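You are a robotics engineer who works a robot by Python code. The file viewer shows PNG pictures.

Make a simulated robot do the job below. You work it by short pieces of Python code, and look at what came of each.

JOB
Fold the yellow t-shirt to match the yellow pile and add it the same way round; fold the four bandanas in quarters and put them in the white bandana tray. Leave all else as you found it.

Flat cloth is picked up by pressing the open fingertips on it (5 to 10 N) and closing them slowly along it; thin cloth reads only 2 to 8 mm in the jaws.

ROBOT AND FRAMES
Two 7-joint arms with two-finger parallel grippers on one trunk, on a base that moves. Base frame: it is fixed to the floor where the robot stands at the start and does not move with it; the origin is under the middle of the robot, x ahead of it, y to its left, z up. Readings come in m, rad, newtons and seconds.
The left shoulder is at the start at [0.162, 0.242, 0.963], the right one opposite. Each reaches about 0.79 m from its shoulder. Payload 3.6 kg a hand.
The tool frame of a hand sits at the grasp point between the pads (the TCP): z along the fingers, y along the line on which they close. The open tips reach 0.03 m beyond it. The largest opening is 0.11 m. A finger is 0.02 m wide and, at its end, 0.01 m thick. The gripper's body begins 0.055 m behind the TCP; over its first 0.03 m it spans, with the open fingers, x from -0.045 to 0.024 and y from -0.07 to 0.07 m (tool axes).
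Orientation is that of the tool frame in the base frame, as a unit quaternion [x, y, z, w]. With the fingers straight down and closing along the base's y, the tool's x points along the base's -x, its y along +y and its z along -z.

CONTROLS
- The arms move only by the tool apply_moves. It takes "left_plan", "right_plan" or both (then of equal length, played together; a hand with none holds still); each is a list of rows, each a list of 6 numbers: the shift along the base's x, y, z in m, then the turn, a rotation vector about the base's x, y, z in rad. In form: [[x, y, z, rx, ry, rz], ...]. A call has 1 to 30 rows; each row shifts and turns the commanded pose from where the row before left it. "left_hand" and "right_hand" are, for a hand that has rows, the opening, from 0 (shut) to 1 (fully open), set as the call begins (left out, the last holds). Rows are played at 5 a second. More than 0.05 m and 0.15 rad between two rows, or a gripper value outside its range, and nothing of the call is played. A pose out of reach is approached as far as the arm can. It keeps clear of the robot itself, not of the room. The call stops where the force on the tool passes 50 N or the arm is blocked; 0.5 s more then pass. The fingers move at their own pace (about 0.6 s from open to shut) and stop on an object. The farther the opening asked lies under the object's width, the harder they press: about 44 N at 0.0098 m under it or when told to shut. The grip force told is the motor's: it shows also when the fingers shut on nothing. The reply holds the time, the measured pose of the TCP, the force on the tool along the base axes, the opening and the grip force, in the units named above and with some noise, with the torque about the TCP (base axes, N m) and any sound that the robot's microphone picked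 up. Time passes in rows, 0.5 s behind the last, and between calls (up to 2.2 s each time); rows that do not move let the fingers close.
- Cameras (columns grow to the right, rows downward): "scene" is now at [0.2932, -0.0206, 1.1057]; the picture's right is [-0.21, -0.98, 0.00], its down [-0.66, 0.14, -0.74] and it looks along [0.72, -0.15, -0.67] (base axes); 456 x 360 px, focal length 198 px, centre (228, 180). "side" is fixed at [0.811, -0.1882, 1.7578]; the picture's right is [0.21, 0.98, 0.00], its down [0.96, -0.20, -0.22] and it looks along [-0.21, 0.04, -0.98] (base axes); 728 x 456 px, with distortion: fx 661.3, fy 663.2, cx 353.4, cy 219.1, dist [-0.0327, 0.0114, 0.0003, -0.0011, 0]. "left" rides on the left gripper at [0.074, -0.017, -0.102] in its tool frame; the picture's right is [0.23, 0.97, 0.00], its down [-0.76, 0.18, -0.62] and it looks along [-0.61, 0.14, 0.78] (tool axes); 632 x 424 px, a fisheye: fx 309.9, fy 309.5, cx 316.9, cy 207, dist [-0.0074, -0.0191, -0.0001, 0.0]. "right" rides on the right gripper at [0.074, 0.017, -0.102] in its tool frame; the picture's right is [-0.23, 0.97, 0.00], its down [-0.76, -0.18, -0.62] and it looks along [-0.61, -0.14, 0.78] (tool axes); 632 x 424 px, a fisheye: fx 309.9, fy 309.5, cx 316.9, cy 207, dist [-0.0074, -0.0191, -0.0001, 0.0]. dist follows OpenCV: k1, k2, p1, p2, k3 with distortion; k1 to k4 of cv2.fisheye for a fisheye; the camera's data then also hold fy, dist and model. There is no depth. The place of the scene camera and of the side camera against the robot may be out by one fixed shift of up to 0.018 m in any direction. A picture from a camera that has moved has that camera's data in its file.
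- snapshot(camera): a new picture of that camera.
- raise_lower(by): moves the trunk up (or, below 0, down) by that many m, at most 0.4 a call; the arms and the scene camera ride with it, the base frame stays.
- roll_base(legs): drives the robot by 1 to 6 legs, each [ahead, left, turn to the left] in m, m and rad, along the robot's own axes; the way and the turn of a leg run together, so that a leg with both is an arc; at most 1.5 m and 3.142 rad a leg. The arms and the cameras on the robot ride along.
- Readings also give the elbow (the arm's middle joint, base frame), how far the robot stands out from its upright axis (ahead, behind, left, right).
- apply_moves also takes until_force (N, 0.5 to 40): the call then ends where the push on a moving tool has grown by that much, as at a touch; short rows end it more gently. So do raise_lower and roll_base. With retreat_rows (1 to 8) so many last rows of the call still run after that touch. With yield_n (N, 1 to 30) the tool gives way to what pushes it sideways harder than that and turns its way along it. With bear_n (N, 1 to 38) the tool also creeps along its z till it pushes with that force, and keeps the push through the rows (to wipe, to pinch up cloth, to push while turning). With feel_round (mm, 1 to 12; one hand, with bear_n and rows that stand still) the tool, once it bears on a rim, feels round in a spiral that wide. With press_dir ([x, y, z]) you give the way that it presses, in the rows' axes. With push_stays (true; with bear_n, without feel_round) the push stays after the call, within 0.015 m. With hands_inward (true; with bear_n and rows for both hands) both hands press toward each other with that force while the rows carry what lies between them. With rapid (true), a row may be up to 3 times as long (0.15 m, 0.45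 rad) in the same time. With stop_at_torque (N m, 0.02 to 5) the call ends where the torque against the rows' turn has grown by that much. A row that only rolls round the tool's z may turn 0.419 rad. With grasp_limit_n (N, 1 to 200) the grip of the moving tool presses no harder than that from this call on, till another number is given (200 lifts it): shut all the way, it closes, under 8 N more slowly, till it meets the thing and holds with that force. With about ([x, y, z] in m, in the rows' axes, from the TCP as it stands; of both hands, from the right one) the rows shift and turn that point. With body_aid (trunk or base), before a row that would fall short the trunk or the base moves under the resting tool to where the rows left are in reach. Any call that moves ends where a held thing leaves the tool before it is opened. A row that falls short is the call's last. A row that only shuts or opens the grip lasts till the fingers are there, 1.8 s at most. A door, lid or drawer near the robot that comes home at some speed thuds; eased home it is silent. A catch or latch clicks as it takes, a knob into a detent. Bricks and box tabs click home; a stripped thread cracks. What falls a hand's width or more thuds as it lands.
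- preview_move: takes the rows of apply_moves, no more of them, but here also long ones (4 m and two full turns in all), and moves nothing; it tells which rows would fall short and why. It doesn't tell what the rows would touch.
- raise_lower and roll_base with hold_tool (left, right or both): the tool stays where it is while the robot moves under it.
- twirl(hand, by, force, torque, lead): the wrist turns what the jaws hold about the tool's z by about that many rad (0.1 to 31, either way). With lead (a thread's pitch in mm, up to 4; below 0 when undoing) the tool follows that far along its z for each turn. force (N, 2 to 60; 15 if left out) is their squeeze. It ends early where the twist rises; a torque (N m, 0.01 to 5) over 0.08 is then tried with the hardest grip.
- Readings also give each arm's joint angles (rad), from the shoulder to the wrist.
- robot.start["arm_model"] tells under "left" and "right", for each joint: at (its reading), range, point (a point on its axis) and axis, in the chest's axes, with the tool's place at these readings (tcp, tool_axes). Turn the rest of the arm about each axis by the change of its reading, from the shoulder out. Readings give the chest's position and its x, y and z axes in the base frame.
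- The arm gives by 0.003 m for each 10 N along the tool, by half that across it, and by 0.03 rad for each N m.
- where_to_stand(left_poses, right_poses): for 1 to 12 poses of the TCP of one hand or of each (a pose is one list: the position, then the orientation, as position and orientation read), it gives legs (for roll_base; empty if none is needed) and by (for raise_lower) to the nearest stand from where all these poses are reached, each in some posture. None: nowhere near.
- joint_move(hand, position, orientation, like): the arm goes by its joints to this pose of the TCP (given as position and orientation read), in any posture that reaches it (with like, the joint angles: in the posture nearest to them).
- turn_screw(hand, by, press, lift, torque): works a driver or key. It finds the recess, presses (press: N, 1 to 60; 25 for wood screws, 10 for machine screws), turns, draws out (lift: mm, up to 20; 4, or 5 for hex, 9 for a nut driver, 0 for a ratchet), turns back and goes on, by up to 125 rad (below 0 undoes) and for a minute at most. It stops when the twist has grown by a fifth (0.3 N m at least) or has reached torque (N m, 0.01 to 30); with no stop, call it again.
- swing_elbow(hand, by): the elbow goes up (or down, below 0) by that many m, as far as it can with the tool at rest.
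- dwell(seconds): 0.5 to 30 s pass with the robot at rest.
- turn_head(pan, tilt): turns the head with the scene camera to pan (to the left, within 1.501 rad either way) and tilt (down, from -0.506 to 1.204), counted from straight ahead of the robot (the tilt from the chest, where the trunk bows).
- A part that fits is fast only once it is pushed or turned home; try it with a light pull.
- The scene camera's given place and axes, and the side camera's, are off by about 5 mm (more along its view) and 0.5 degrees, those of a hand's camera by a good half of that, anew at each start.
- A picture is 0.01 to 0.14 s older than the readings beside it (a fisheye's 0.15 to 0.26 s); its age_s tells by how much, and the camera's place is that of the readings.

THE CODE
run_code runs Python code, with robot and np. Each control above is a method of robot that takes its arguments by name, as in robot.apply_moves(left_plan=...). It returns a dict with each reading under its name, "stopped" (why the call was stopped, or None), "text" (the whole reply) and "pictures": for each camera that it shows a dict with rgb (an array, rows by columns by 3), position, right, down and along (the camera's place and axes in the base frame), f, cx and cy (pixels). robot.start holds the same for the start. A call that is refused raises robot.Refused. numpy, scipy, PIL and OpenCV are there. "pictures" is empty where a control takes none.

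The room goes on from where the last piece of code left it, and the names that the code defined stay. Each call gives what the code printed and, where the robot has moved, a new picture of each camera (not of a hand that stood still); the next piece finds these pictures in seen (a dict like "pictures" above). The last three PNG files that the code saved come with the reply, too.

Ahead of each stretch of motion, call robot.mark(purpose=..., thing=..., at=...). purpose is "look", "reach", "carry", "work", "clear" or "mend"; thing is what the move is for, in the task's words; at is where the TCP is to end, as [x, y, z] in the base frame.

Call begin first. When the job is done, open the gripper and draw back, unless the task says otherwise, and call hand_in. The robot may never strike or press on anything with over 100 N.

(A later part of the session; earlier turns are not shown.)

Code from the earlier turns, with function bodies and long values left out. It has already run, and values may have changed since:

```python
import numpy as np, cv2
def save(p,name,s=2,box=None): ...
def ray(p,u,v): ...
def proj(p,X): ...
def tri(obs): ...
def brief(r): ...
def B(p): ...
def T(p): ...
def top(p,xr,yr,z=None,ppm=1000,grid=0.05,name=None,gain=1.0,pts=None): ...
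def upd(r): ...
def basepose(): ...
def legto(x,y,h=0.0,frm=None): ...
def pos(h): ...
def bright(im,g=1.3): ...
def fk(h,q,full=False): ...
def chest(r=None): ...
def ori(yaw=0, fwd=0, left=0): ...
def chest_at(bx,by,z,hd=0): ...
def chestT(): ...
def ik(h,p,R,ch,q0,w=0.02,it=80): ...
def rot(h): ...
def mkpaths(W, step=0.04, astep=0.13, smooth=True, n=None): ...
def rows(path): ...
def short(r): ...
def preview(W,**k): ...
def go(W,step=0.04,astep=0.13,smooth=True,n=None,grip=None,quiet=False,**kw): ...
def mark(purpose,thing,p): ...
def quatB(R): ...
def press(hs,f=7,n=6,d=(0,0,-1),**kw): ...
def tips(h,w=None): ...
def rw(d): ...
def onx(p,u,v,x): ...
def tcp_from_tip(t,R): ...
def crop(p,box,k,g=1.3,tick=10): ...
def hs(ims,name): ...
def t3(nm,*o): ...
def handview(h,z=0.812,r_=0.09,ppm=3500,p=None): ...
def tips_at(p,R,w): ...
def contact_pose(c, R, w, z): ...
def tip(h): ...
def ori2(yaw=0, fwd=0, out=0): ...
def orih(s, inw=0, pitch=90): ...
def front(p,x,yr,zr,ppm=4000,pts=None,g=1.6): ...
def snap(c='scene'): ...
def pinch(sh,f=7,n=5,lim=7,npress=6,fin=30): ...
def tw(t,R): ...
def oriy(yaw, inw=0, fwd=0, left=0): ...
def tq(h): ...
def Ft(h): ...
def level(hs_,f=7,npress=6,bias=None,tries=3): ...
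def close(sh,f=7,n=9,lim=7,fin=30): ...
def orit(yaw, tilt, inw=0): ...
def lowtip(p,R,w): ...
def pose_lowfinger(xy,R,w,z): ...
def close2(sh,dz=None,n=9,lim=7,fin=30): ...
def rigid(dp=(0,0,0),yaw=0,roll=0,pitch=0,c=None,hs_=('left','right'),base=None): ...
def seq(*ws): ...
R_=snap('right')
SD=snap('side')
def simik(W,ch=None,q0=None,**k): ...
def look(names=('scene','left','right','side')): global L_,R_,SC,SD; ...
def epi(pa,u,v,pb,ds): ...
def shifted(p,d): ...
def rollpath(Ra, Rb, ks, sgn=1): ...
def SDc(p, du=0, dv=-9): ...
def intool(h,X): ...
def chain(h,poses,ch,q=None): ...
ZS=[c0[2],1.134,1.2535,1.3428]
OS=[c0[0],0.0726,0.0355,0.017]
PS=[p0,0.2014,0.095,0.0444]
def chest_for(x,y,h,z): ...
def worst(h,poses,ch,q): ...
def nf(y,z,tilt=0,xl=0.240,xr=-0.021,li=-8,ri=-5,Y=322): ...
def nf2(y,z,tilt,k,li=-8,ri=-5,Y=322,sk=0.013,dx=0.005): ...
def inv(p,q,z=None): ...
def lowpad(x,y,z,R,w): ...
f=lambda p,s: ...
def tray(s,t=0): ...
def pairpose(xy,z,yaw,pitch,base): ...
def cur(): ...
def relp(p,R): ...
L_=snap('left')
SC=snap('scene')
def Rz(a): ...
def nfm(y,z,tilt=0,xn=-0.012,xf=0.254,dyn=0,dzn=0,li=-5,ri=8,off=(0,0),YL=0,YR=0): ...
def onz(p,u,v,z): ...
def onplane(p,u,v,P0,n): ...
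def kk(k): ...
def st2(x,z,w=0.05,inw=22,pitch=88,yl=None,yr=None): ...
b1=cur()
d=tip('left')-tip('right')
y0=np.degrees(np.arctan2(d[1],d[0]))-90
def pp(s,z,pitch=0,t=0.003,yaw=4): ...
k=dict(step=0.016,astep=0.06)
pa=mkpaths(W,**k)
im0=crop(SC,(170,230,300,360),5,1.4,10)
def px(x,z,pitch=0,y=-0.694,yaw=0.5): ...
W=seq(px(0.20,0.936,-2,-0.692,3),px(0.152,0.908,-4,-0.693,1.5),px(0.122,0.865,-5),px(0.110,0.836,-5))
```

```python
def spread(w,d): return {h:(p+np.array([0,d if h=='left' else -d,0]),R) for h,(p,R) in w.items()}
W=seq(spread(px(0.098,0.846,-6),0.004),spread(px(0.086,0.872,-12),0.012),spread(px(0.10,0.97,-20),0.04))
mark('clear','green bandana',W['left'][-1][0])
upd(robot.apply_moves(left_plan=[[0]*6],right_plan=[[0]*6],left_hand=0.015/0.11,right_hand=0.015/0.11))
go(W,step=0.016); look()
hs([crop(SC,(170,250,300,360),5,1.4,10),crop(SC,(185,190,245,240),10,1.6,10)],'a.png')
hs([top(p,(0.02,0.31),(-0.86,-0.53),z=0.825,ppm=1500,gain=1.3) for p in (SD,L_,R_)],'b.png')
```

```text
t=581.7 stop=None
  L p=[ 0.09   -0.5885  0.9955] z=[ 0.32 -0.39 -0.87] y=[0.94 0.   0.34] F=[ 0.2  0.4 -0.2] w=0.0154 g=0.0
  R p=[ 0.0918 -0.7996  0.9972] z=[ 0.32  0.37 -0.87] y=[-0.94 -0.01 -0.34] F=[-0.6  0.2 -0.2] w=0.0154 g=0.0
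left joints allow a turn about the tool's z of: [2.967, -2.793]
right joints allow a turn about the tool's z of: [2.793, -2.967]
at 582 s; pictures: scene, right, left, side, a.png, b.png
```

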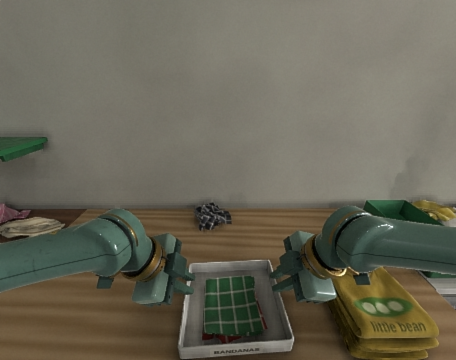

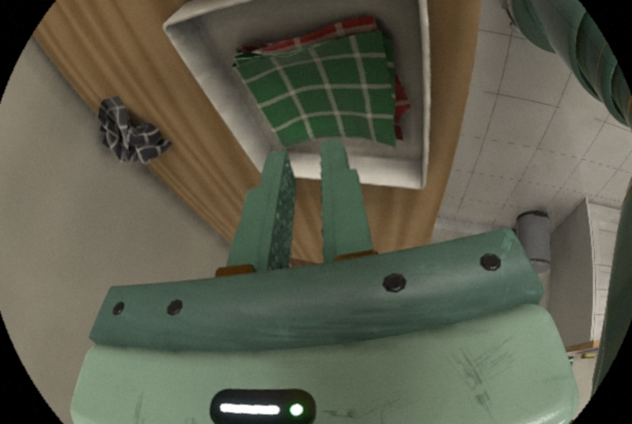

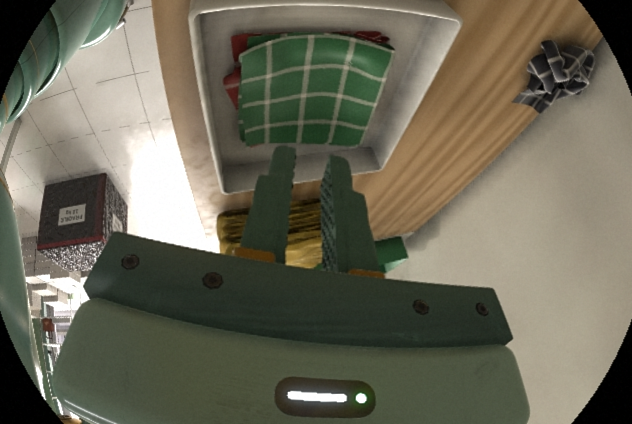

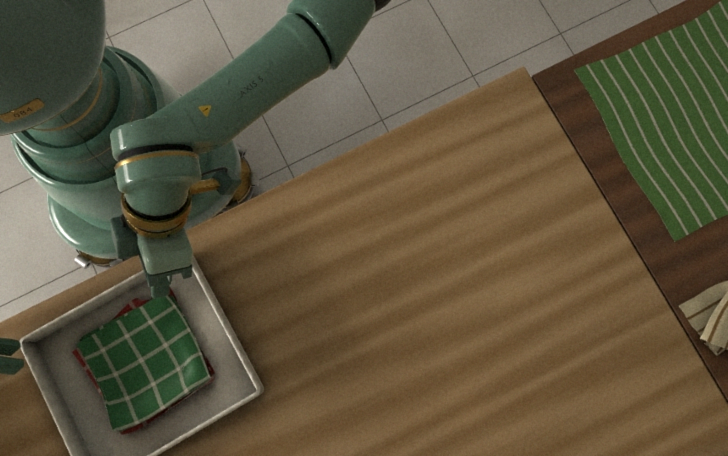

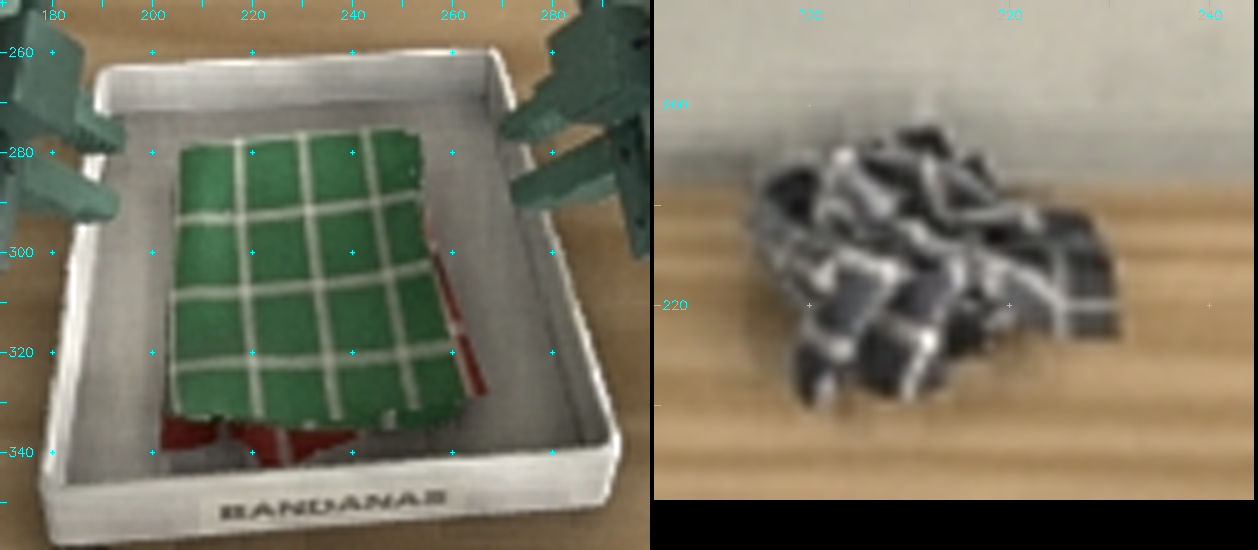

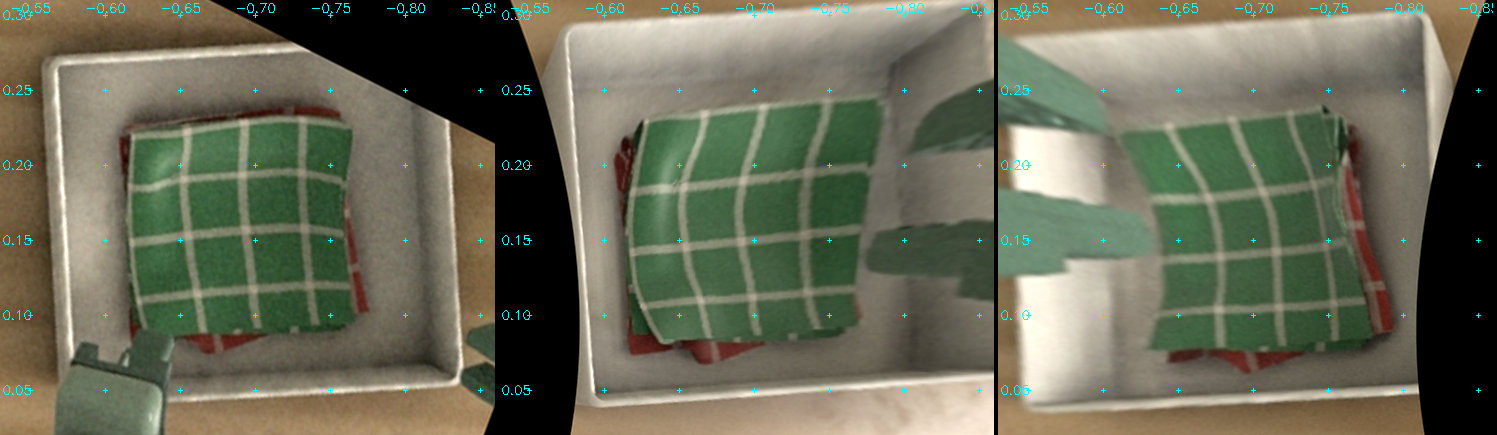

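```python
hs([crop(L_,(500,25,610,125),6,1.6,10),crop(R_,(85,85,185,175),7,2.0,10)],'a.png')
hs([top(p,(0.42,0.68),(-0.76,-0.50),z=0.815,ppm=1900,gain=1.7) for p in (SC,L_,R_)],'b.png')
```

```text
at 582 s; pictures: a.png, b.png
```

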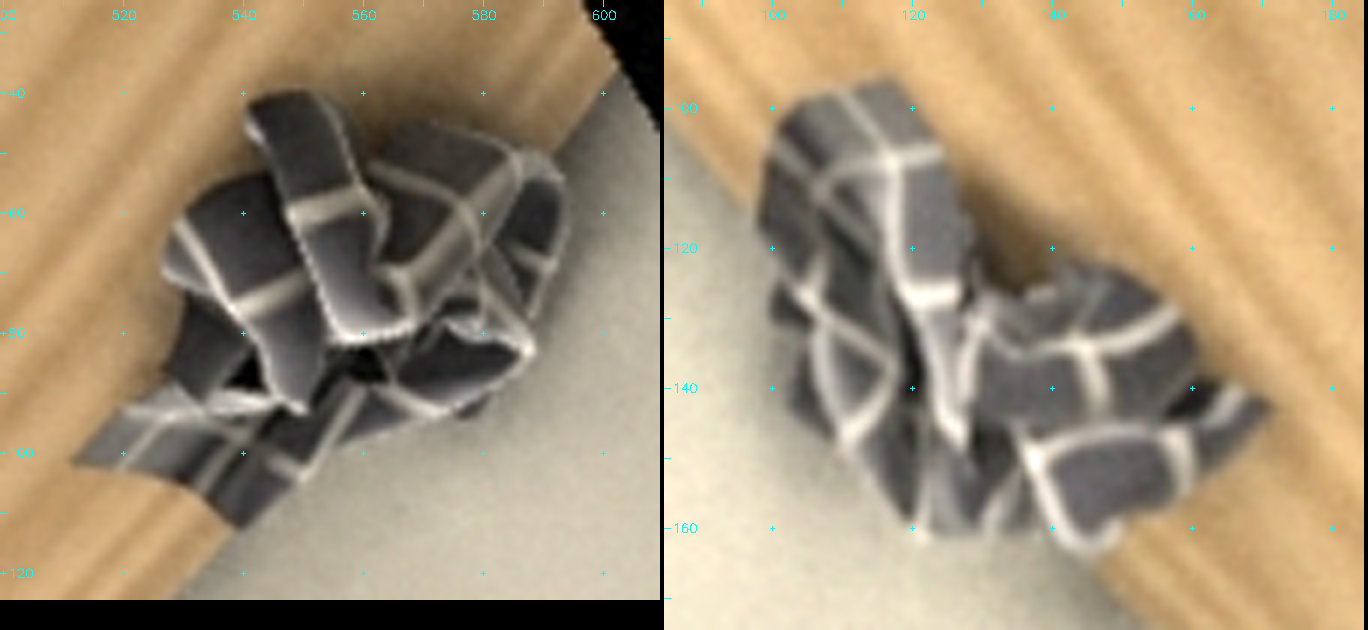

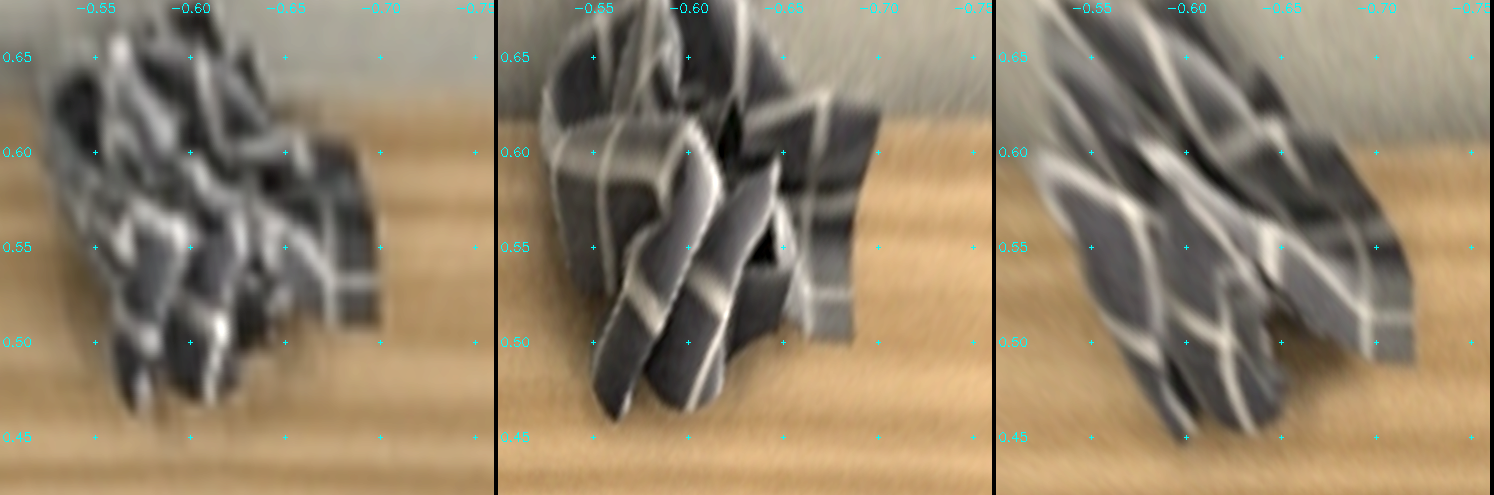

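```python
t3('corner',(SC,231,223),(L_,511.5,101.5),(R_,116,95)); t3('cross',(SC,225,220),(L_,524,96),(R_,117,107.5)); t3('far',(L_,540,113),(R_,98,115)); t3('tip a',(SC,200,230),(L_,540,42),(R_,171,142.5))
print(epi(L_,587,83,R_,np.arange(0.48,0.6,0.02)))
```

```text
corner [ 0.5367 -0.702   0.7934] [0.0023, 0.0023, 0.0031]
cross [ 0.5495 -0.677   0.8001] [0.0046, 0.0028, 0.0029]
far [ 0.5865 -0.6882  0.8249] [0.0045, 0.0045]
tip a [ 0.4857 -0.5671  0.7956] [0.0021, 0.0022, 0.0032]
[[  0.501  -0.555   0.889 146.    188.   ]
 [  0.519  -0.558   0.882 140.    183.   ]
 [  0.538  -0.561   0.876 135.    179.   ]
 [  0.557  -0.564   0.869 131.    174.   ]
 [  0.575  -0.567   0.862 126.    170.   ]
 [  0.594  -0.57    0.855 122.    166.   ]]
at 582 s; pictures: none, as the robot has not moved
```

```python
print(ZS,OS,PS)
for by in (-0.70,-0.80,-0.86):
    ch=chest_for(-0.24,by,0,1.189); print(by)
    chain('left',[((0.35,-0.67,0.95),orit(-90,35)),((0.46,-0.67,0.87),orit(-90,45)),((0.54,-0.67,0.81),orit(-90,45)),((0.54,-0.70,0.81),orit(-90,45))],ch)
```

```text
[np.float64(0.9701), 1.134, 1.2535, 1.3428] [np.float64(0.1447), 0.0726, 0.0355, 0.017] [0.4122807360938427, 0.2014, 0.095, 0.0444]
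-0.7
   left [ 0.35 -0.67  0.95] [ 1.59  0.3  -1.59  1.67  1.36 -1.71  0.38] 0.0 [ 0.14 -0.39  1.15]
   left [ 0.46 -0.67  0.87] [ 1.43  0.13 -1.64  1.12  0.9  -1.21  0.09] 0.0001 [ 0.13 -0.45  1.09]
   left [ 0.54 -0.67  0.81] [ 1.37 -0.21 -1.85  0.28  1.14 -0.65 -0.41] 0.0256 [ 0.1  -0.57  1.07]
   left [ 0.54 -0.7   0.81] [ 1.4  -0.26 -2.06  0.27  1.29 -0.65 -0.33] 0.0361 [ 0.1  -0.58  1.07]
-0.8
   left [ 0.35 -0.67  0.95] [ 1.55  0.6  -1.54  1.85  1.32 -1.64  0.23] 0.0001 [ 0.1  -0.41  1.14]
   left [ 0.46 -0.67  0.87] [ 1.38  0.41 -1.56  1.33  0.87 -1.17 -0.02] 0.0 [ 0.12 -0.46  1.09]
   left [ 0.54 -0.67  0.81] [ 1.34 -0.07 -1.54  0.25  1.06 -0.59 -0.73] 0.0003 [ 0.12 -0.61  1.07]
   left [ 0.54 -0.7   0.81] [ 1.34 -0.14 -1.55  0.19  1.04 -0.6  -0.69] 0.0061 [ 0.12 -0.63  1.07]
-0.86
   left [ 0.35 -0.67  0.95] [ 1.52  0.77 -1.49  1.9   1.31 -1.56  0.1 ] 0.0001 [ 0.07 -0.42  1.14]
   left [ 0.46 -0.67  0.87] [ 1.35  0.56 -1.5   1.39  0.87 -1.1  -0.13] 0.0 [ 0.1  -0.48  1.09]
   left [ 0.54 -0.67  0.81] [ 1.33  0.17 -1.53  0.53  1.01 -0.63 -0.66] 0.0002 [ 0.12 -0.6   1.07]
   left [ 0.54 -0.7   0.81] [ 1.33  0.08 -1.53  0.45  1.   -0.64 -0.64] 0.0002 [ 0.12 -0.62  1.07]
at 582 s; pictures: none, as the robot has not moved
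```

```python
mark('reach','black bandana',(0.44,-0.675,0.90))
r=upd(robot.roll_base(legs=[legto(-0.242,-0.86,0.0)])); print(basepose(),tip('left'),tip('right'),r['stopped'])
look(); LA,RA,SA=L_,R_,SC
W={'left':[tw((0.36,-0.705,0.945),orit(-90,35,8)),tw((0.465,-0.68,0.865),orit(-90,46))]}
simik(W); go(W,grip={'left':0.025}); look()
hs([crop(L_,(250,0,520,220),4,1.7,10)],'a.png')
hs([top(p,(0.42,0.68),(-0.76,-0.50),z=0.806,ppm=1900,gain=1.7) for p in (SC,L_,RA)],'b.png')
```

```text
[-0.2392 -0.8619 -0.0007] [ 0.2395 -0.7646  0.9691] [ 0.242  -0.9531  0.9712] None
left worst 0.0001 min [ 1.32  0.51 -1.47  1.33  0.83 -1.42 -0.14] max [ 1.5   0.81 -1.4   2.12  1.63 -1.09  0.08] low elbow [ 0.1  -0.49  1.08]
t=586.0 stop=None
  L p=[ 0.4445 -0.6807  0.886 ] z=[ 0.72  0.   -0.7 ] y=[ 0.7  -0.    0.72] F=[ 0.   0.4 -0.5] w=0.0252 g=0.1
  R p=[ 0.233  -0.9649  0.9971] z=[ 0.32  0.37 -0.87] y=[-0.94 -0.01 -0.35] F=[-0.6 -0.2 -0.1] w=0.0154 g=0.0
left joints allow a turn about the tool's z of: [3.491, -4.363]
at 586 s; pictures: scene, right, left, side, a.png, b.png
```

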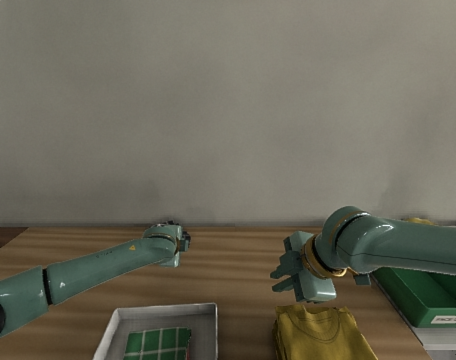

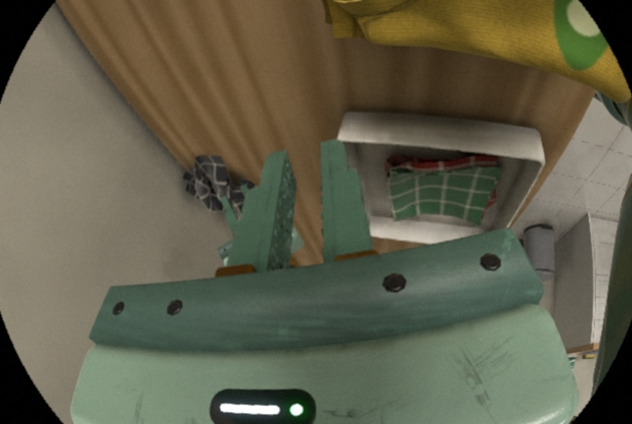

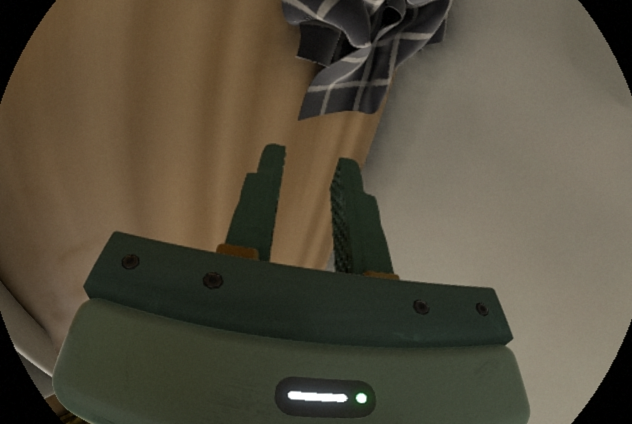

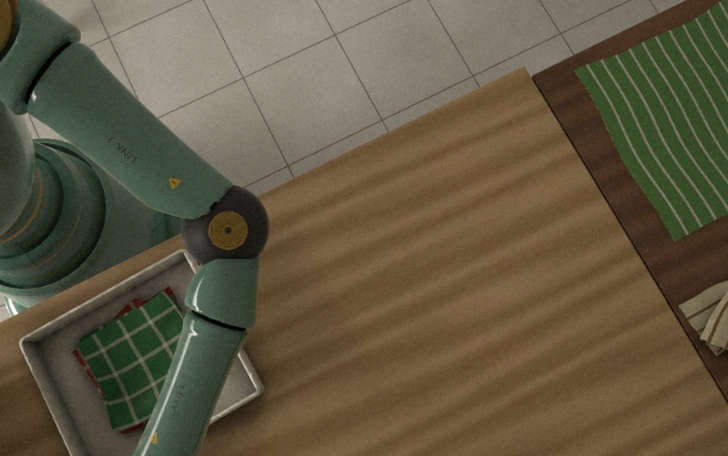

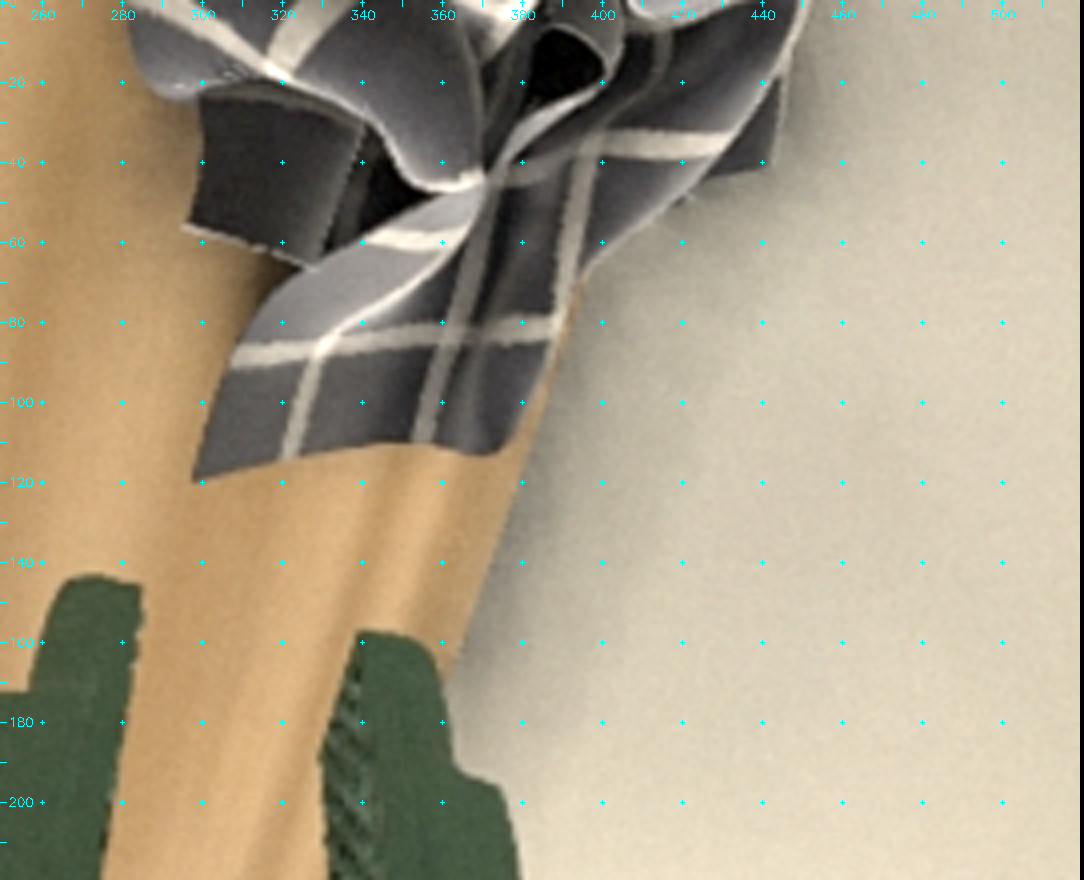

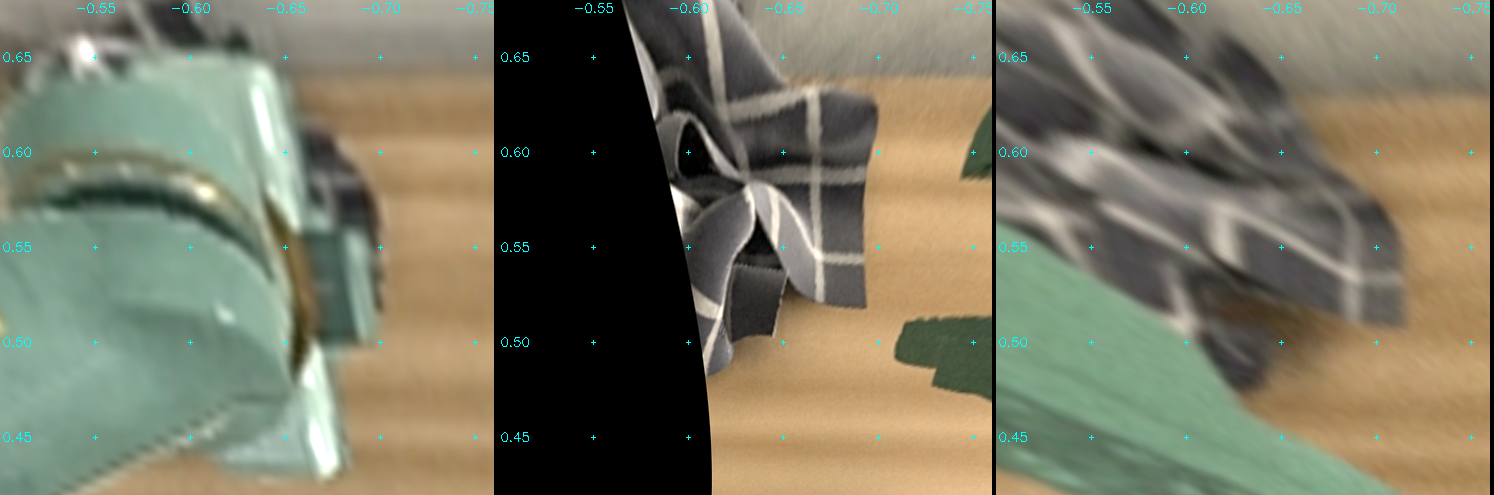

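```python
def around(p,X,hw=45,k=6,g=2.0):
    u,v=proj(p,B(X)); u=int(u);v=int(v); H,Wd=p['rgb'].shape[:2]
    return crop(p,(max(u-hw,0),max(v-hw,0),min(u+hw,Wd),min(v+hw,H)),k,g,10)
X=(0.52,-0.64,0.82)
hs([around(LA,X,45,7),around(RA,X,40,8)],'a.png'); hs([around(SA,X,30,10),around(L_,X,70,5,2.4)],'b.png')
```

```text
at 586 s; pictures: a.png, b.png
```

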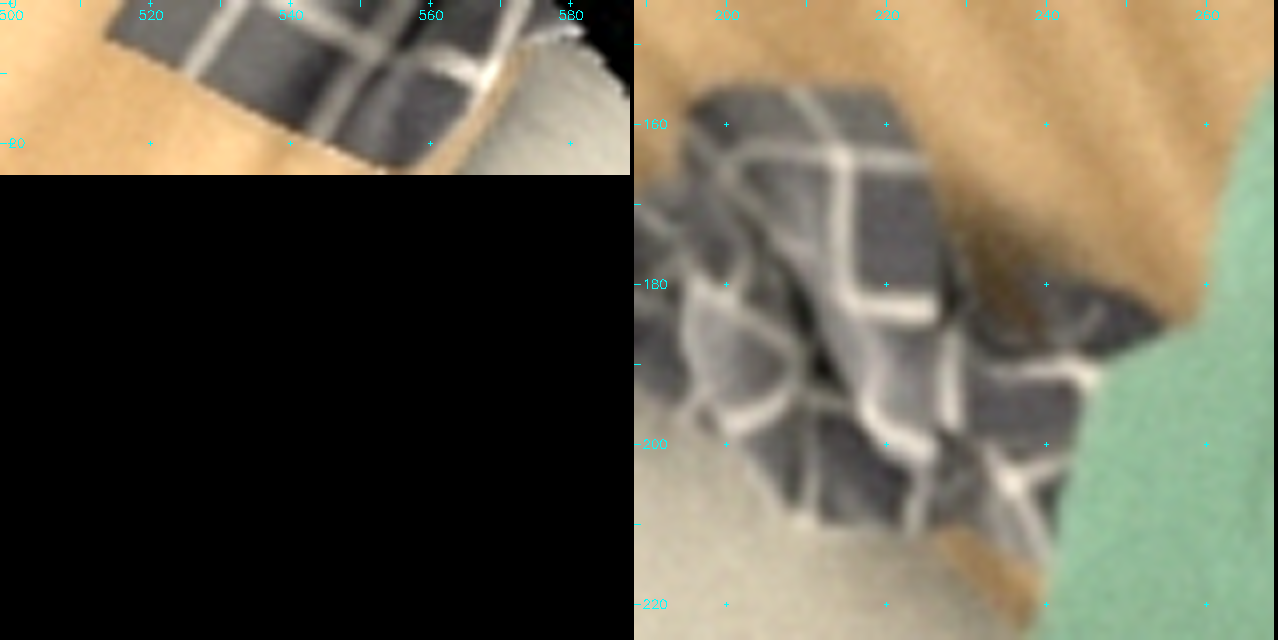

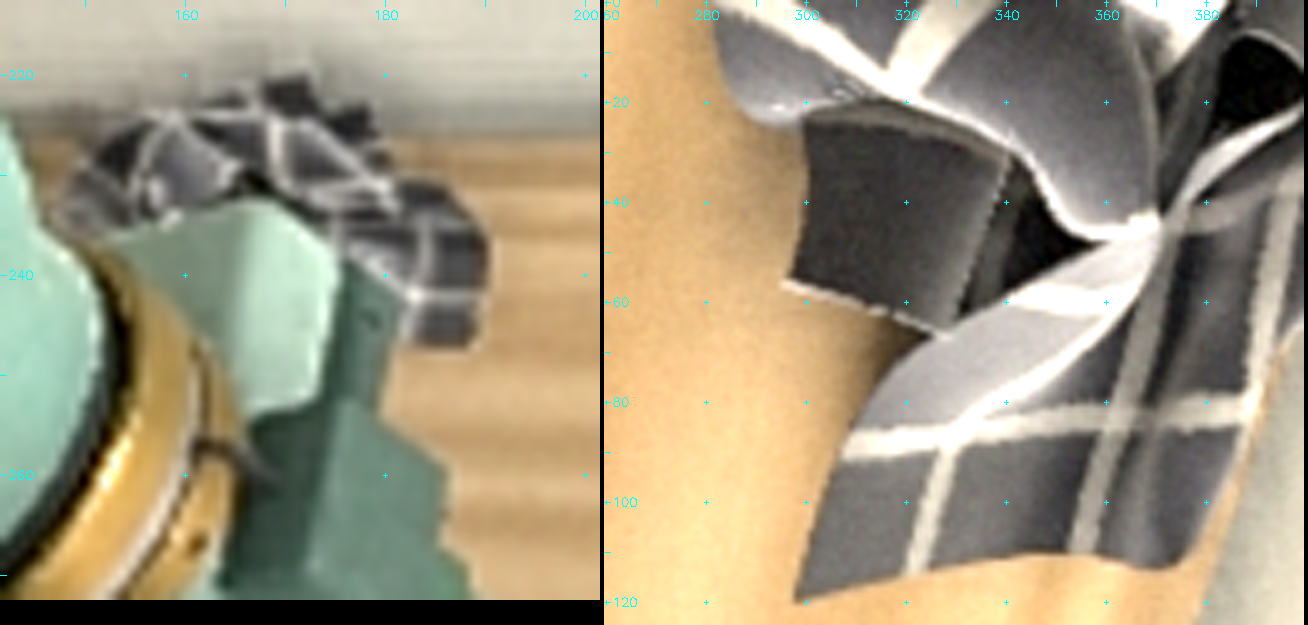

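```python
t3('corner',(L_,297.5,120),(RA,220,156),(SA,189,247.5)); t3('e1',(L_,307,89),(RA,225.5,165)); t3('x1',(L_,330,86),(RA,214.5,164),(SA,183.5,242.5)); t3('e2',(L_,340,59),(RA,226.5,183)); t3('x2',(L_,363,60),(RA,215.5,182.5)); t3('apex',(L_,368,44),(RA,225,201))
t3('corner',(L_,297.5,120),(LA,513.5,5.5)); t3('r1',(L_,322,115),(LA,525.5,11)); t3('r2',(L_,355,110),(LA,544,20))
for z in (0.805,0.81,0.815,0.82,0.83): print(z,onz(L_,297.5,120,z),onz(L_,307,89,z),onz(L_,318,72,z),onz(L_,295,56,z),onz(L_,328,66,z))
```

```text
corner [ 0.5247 -0.6987  0.7967] [0.0024, 0.0032, 0.0015]
e1 [ 0.5252 -0.6716  0.7979] [0.003, 0.003]
x1 [ 0.5518 -0.6718  0.7973] [0.0029, 0.003, 0.0015]
e2 [ 0.5281 -0.6417  0.8186] [0.0025, 0.0025]
x2 [ 0.5537 -0.6411  0.82  ] [0.0021, 0.0021]
apex [ 0.5242 -0.6246  0.8447] [0.002, 0.002]
corner [ 0.5309 -0.7008  0.7937] [0.0004, 0.0004]
r1 [ 0.5567 -0.6988  0.7955] [0.0009, 0.0009]
r2 [ 0.5888 -0.6932  0.8055] [0.0005, 0.0005]
0.805 [ 0.5192 -0.6942  0.805 ] [ 0.5219 -0.6697  0.805 ] [ 0.5291 -0.6567  0.805 ] [ 0.5034 -0.6448  0.805 ] [ 0.5382 -0.652   0.805 ]
0.81 [ 0.5138 -0.6911  0.81  ] [ 0.5163 -0.6674  0.81  ] [ 0.5233 -0.655   0.81  ] [ 0.4986 -0.6435  0.81  ] [ 0.5322 -0.6504  0.81  ]
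0.815 [ 0.5084 -0.6881  0.815 ] [ 0.5108 -0.6652  0.815 ] [ 0.5176 -0.6532  0.815 ] [ 0.4937 -0.6421  0.815 ] [ 0.5261 -0.6488  0.815 ]
0.82 [ 0.503 -0.685  0.82 ] [ 0.5053 -0.663   0.82  ] [ 0.5118 -0.6514  0.82  ] [ 0.4888 -0.6408  0.82  ] [ 0.52   -0.6472  0.82  ]
0.83 [ 0.4921 -0.6789  0.83  ] [ 0.4943 -0.6586  0.83  ] [ 0.5003 -0.6479  0.83  ] [ 0.4791 -0.6381  0.83  ] [ 0.5079 -0.644   0.83  ]
at 586 s; pictures: none, as the robot has not moved
```

```python
LB=L_
Rg=orit(-90,46); wg=0.05
p=pose_lowfinger((0.488,-0.652),Rg,wg,0.822)
mark('reach','black bandana',p)
go({'left':[(p,Rg)]},step=0.02,grip={'left':wg}); upd(robot.dwell(seconds=0.5)); look()
print(tips('left').round(3))
hs([crop(L_,(220,40,440,240),5,2.0,10)],'a.png')
```

```text
t=587.1 stop=None
  L p=[ 0.4837 -0.6523  0.8681] z=[ 0.72 -0.01 -0.69] y=[0.69 0.   0.72] F=[-0.4  0.5 -0.1] w=0.0502 g=0.1
  R p=[ 0.2331 -0.9649  0.997 ] z=[ 0.32  0.37 -0.87] y=[-0.94 -0.01 -0.34] F=[-0.4  0.1  0.1] w=0.0154 g=0.2
left joints allow a turn about the tool's z of: [3.142, -4.712]
[[ 0.522 -0.662  0.866]
 [ 0.522 -0.642  0.866]
 [ 0.529 -0.662  0.873]
 [ 0.529 -0.642  0.873]
 [ 0.488 -0.662  0.829]
 [ 0.488 -0.642  0.829]
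 [ 0.481 -0.662  0.822]
 [ 0.481 -0.642  0.822]]
at 588 s; pictures: scene, left, side, a.png
```

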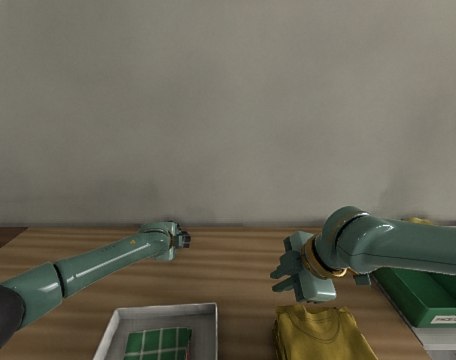

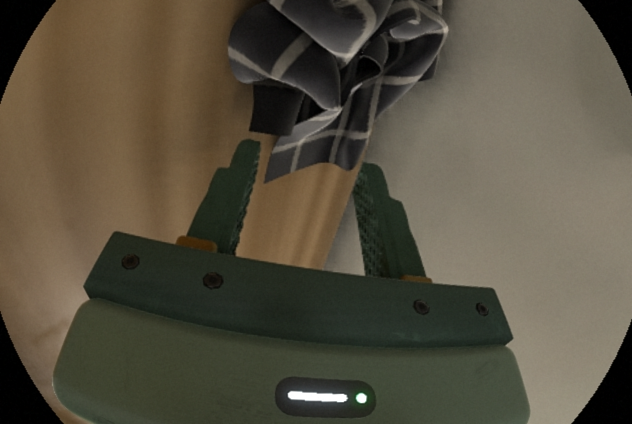

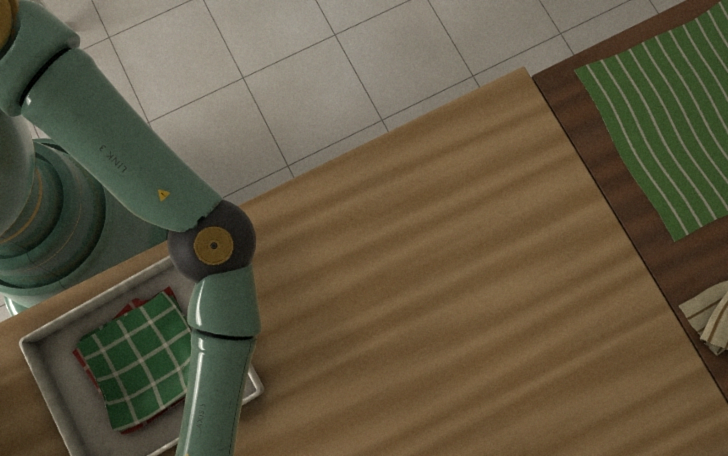

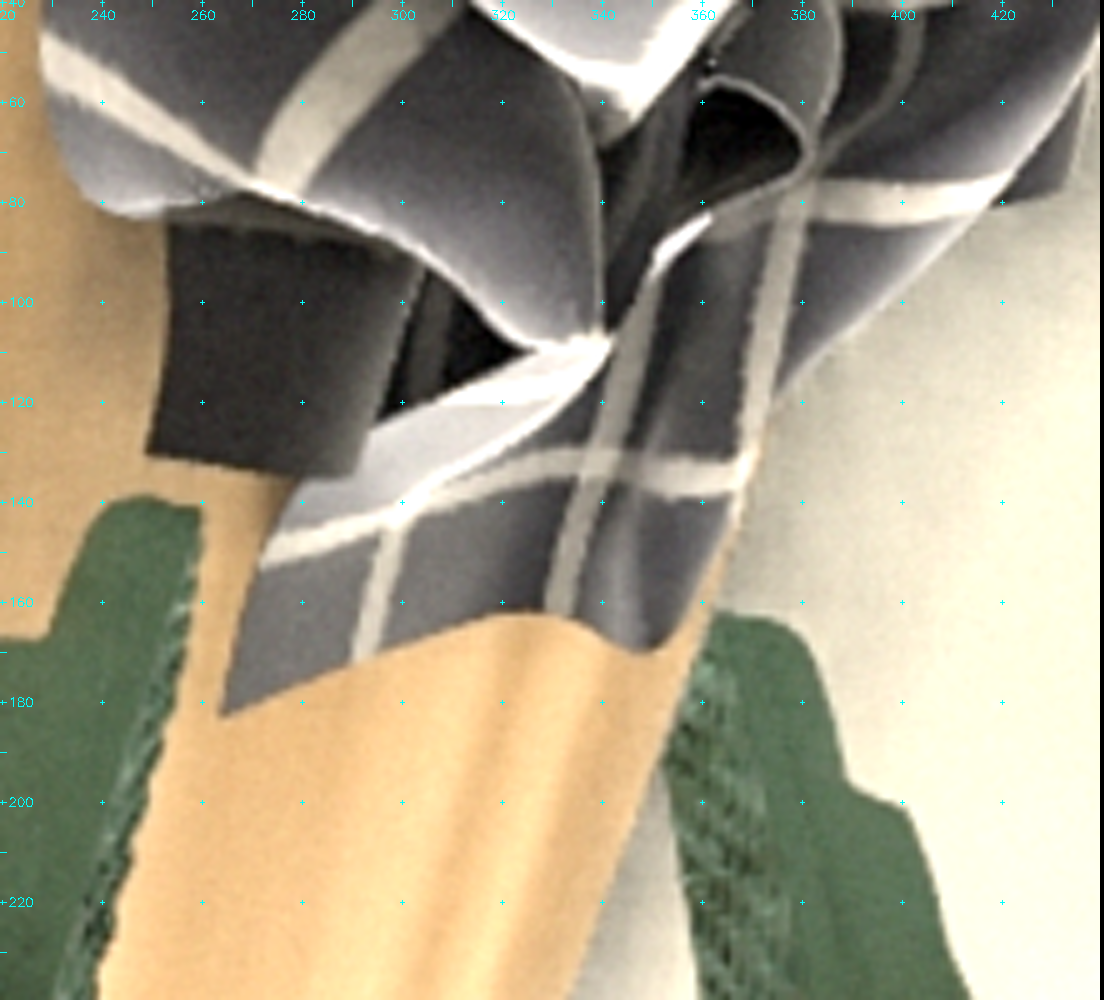

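```python
t3('flat corner',(LB,297.5,120),(L_,264,183)); t3('e1',(LB,307,89),(L_,272.5,150.5)); t3('x1',(LB,330,86),(L_,298.5,142.5)); t3('r1',(LB,322,115),(L_,292,172))
t3('2nd corner',(LB,295,56),(L_,249,130.5)); t3('2nd top',(LB,328,66),(L_,291,134.5)); t3('apex',(LB,368,44),(L_,340,108)); t3('tongue x',(LB,319,19),(L_,274,78))
```

```text
flat corner [ 0.5076 -0.6876  0.8167] [0.0008, 0.0008]
e1 [ 0.51   -0.6649  0.8168] [0.0008, 0.0008]
x1 [ 0.5281 -0.6623  0.8198] [0.0003, 0.0003]
r1 [ 0.5308 -0.6863  0.8175] [0.0004, 0.0004]
2nd corner [ 0.478  -0.6379  0.8325] [0.001, 0.001]
2nd top [ 0.4997 -0.6419  0.8378] [0.0009, 0.0009]
apex [ 0.5128 -0.6233  0.8514] [0.0013, 0.0013]
tongue x [ 0.4914 -0.6159  0.8291] [0.0, 0.0]
at 588 s; pictures: none, as the robot has not moved
```

```python
ds=np.arange(0.13,0.18,0.01)
print(epi(L_,249,130.5,RA,ds)); print(epi(L_,291,134.5,RA,ds)); print(epi(L_,264,183,RA,np.arange(0.18,0.22,0.01)))
X=(0.50,-0.645,0.82)
hs([around(RA,X,25,14,2.6),around(R_,X,25,14,2.6)],'a.png')
print(T(L_['position']),T(LB['position']))
```

```text
[[  0.474  -0.634   0.839 247.    199.   ]
 [  0.479  -0.639   0.832 245.    194.   ]
 [  0.485  -0.643   0.825 243.    189.   ]
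 [  0.49   -0.648   0.818 241.    184.   ]
 [  0.496  -0.652   0.811 239.    179.   ]]
[[  0.487  -0.633   0.851 239.    204.   ]
 [  0.493  -0.638   0.845 236.    199.   ]
 [  0.5    -0.642   0.839 234.    194.   ]
 [  0.507  -0.646   0.833 231.    190.   ]
 [  0.513  -0.651   0.827 228.    186.   ]]
[[  0.502  -0.681   0.824 227.    176.   ]
 [  0.507  -0.687   0.818 224.    171.   ]
 [  0.513  -0.693   0.812 222.    166.   ]
 [  0.519  -0.699   0.806 219.    161.   ]
 [  0.524  -0.704   0.8   216.    156.   ]]
[ 0.4008 -0.5769  0.9305] [ 0.3624 -0.6057  0.9497]
at 588 s; pictures: a.png
```

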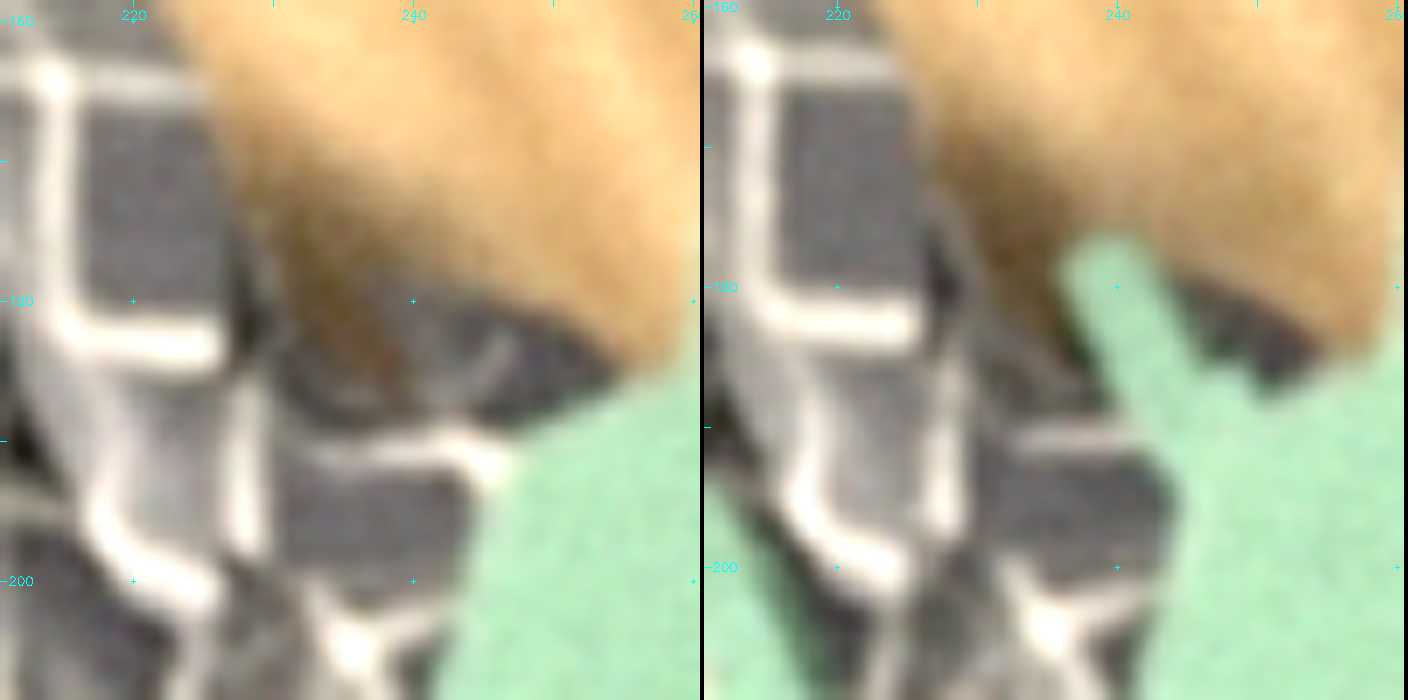

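```python
LC=L_; wg=0.03
W={'left':[(pose_lowfinger((0.470,-0.649),Rg,wg,0.819),Rg),(pose_lowfinger((0.466,-0.635),Rg,wg,0.814),Rg)]}
mark('reach','black bandana corner',W['left'][-1][0])
go(W,step=0.012,grip={'left':wg}); upd(robot.dwell(seconds=0.5)); look()
print(tips('left').round(3))
hs([crop(L_,(220,60,420,240),5,2.0,10)],'a.png')
```

```text
t=588.8 stop=None
  L p=[ 0.4546 -0.6346  0.8521] z=[ 0.72 -0.   -0.69] y=[0.69 0.   0.72] F=[ 0.   0.4 -0.4] w=0.0299 g=0.0
  R p=[ 0.2331 -0.965   0.9969] z=[ 0.32  0.37 -0.87] y=[-0.94 -0.01 -0.34] F=[-0.5 -0.3 -0.1] w=0.0154 g=0.0
left joints allow a turn about the tool's z of: [3.491, -4.712]
[[ 0.487 -0.645  0.842]
 [ 0.487 -0.625  0.842]
 [ 0.494 -0.645  0.849]
 [ 0.494 -0.625  0.849]
 [ 0.466 -0.645  0.821]
 [ 0.466 -0.625  0.821]
 [ 0.459 -0.645  0.813]
 [ 0.459 -0.625  0.813]]
at 589 s; pictures: scene, left, side, a.png
```

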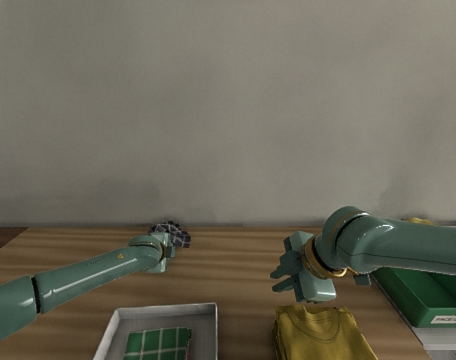

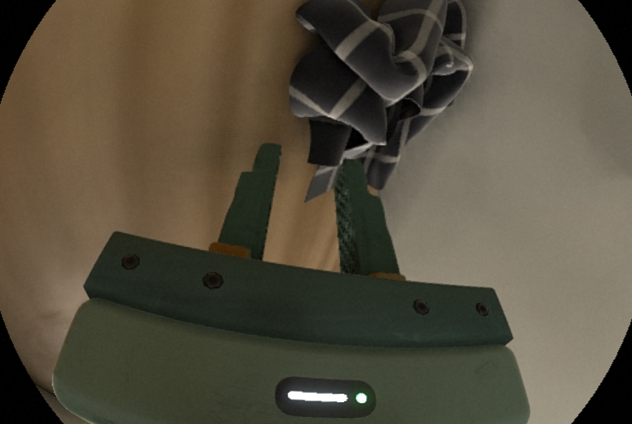

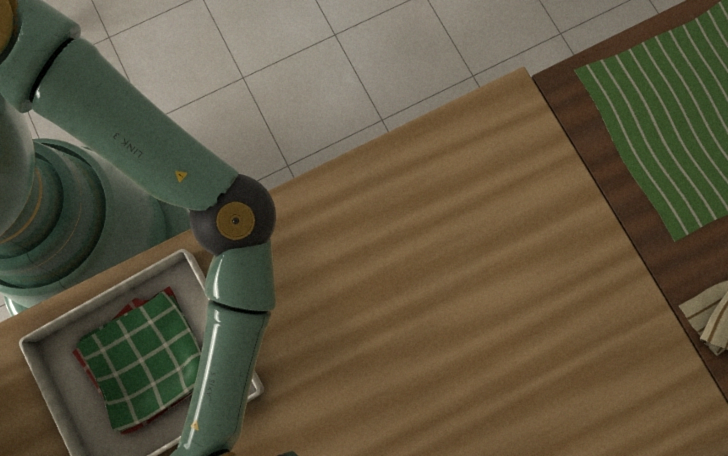

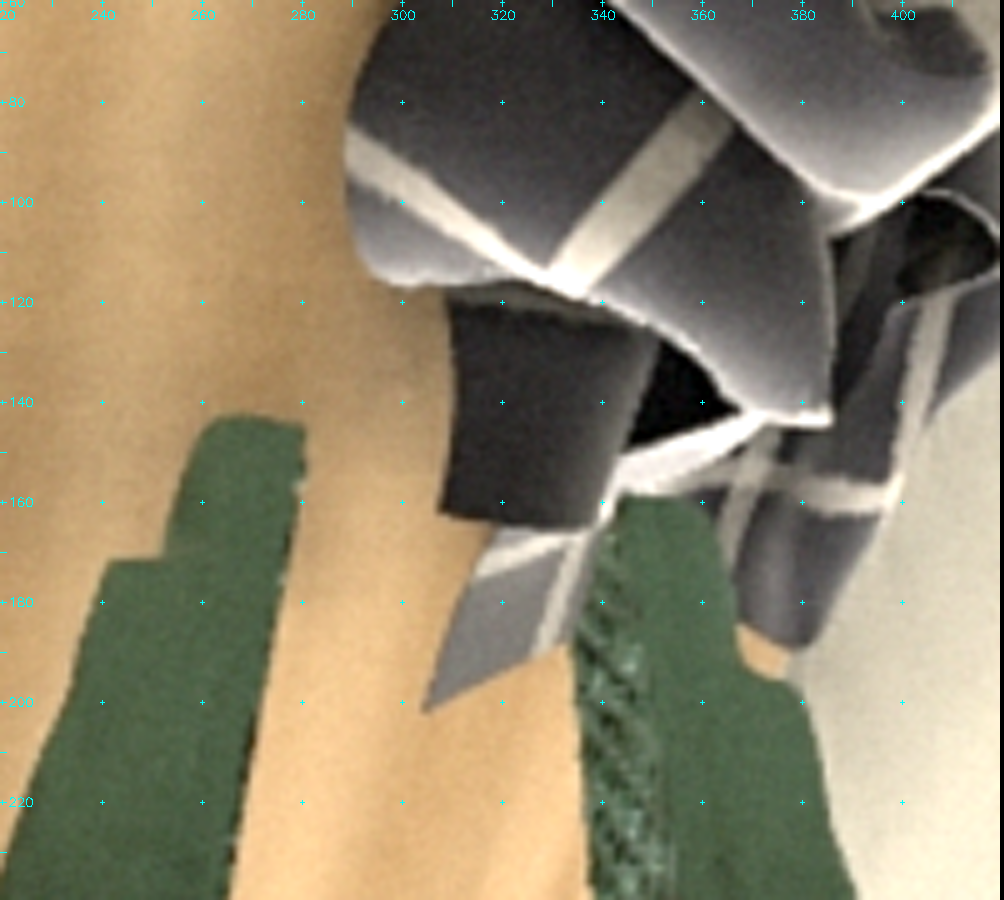

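```python
t3('flat corner',(LB,297.5,120),(LC,264,183),(L_,304.5,202))
c2=t3('2nd corner',(LB,295,56),(LC,249,130.5),(L_,307,162.5)); c3=t3('2nd top',(LB,328,66),(LC,291,134.5),(L_,338,165)); c4=t3('2nd line',(LB,300,24),(LC,252.5,84),(L_,309,121)); c5=t3('tongue x',(LB,319,19),(LC,274,78),(L_,332,116)); c6=t3('apex',(LB,368,44),(LC,340,108),(L_,386,143))
c7=t3('tongue low',(LB,292,24),(LC,243,82),(L_,299,116))
for c in (c2,c3,c4,c5,c6,c7): print(intool('left',c))
```

```text
flat corner [ 0.5102 -0.6898  0.8135] [0.0007, 0.0014, 0.001]
2nd corner [ 0.4793 -0.6386  0.8307] [0.0009, 0.0012, 0.0004]
2nd top [ 0.5014 -0.643   0.8358] [0.0007, 0.0013, 0.001]
2nd line [ 0.4877 -0.6216  0.8189] [0.0005, 0.0003, 0.0006]
tongue x [ 0.4933 -0.6161  0.8273] [0.0001, 0.0005, 0.0005]
apex [ 0.5138 -0.6233  0.8511] [0.0015, 0.0012, 0.0007]
tongue low [ 0.4887 -0.6231  0.8105] [0.001, 0.0007, 0.0008]
[-0.0039  0.0016  0.0327]
[-0.0083  0.0205  0.0451]
[ 0.013  -0.0011  0.047 ]
[0.0186 0.0088 0.0452]
[0.0113 0.0402 0.0435]
[ 0.0116 -0.0065  0.0535]
at 589 s; pictures: none, as the robot has not moved
```

```python
R2=orit(-90,46,10)
p2=c2-R2@np.array([-0.005,-0.0085,0.010]); t_=tips_at(p2,R2,wg); print(p2,t_.round(3))
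p2[2]+=max(0,0.8065-t_[:,2].min())
for c in (c2,c3,c4,c5,c6,c7): print((R2.T@(c-p2)).round(4))
p1=(pos('left')+p2)/2+np.array([0,-0.004,0])
r=go({'left':[(p1,orit(-90,46,6)),(p2,R2)]},step=0.008,astep=0.04,until_force=4); look()
hs([crop(L_,(220,60,420,240),5,2.2,10)],'a.png')
```

```text
[ 0.4788 -0.6319  0.8431] [[ 0.509 -0.647  0.835]
 [ 0.512 -0.627  0.832]
 [ 0.516 -0.647  0.842]
 [ 0.519 -0.627  0.839]
 [ 0.488 -0.647  0.813]
 [ 0.491 -0.627  0.811]
 [ 0.481 -0.647  0.806]
 [ 0.484 -0.627  0.803]]
[-0.0046 -0.0108  0.0122]
[-0.0068  0.0082  0.0251]
[ 0.0146 -0.0135  0.0233]
[ 0.0197 -0.0035  0.0205]
[0.0123 0.0278 0.02  ]
[ 0.0143 -0.0188  0.0299]
t=590.8 stop=None
  L p=[ 0.4791 -0.6325  0.8457] z=[ 0.7  -0.17 -0.69] y=[ 0.7  -0.01  0.71] F=[-0.1  0.4 -0.4] w=0.0299 g=0.1
  R p=[ 0.2331 -0.9649  0.9969] z=[ 0.32  0.37 -0.87] y=[-0.94 -0.01 -0.34] F=[-0.5  0.  -0.1] w=0.0154 g=0.0
left joints allow a turn about the tool's z of: [3.316, -5.061]
at 591 s; pictures: scene, left, side, a.png
```

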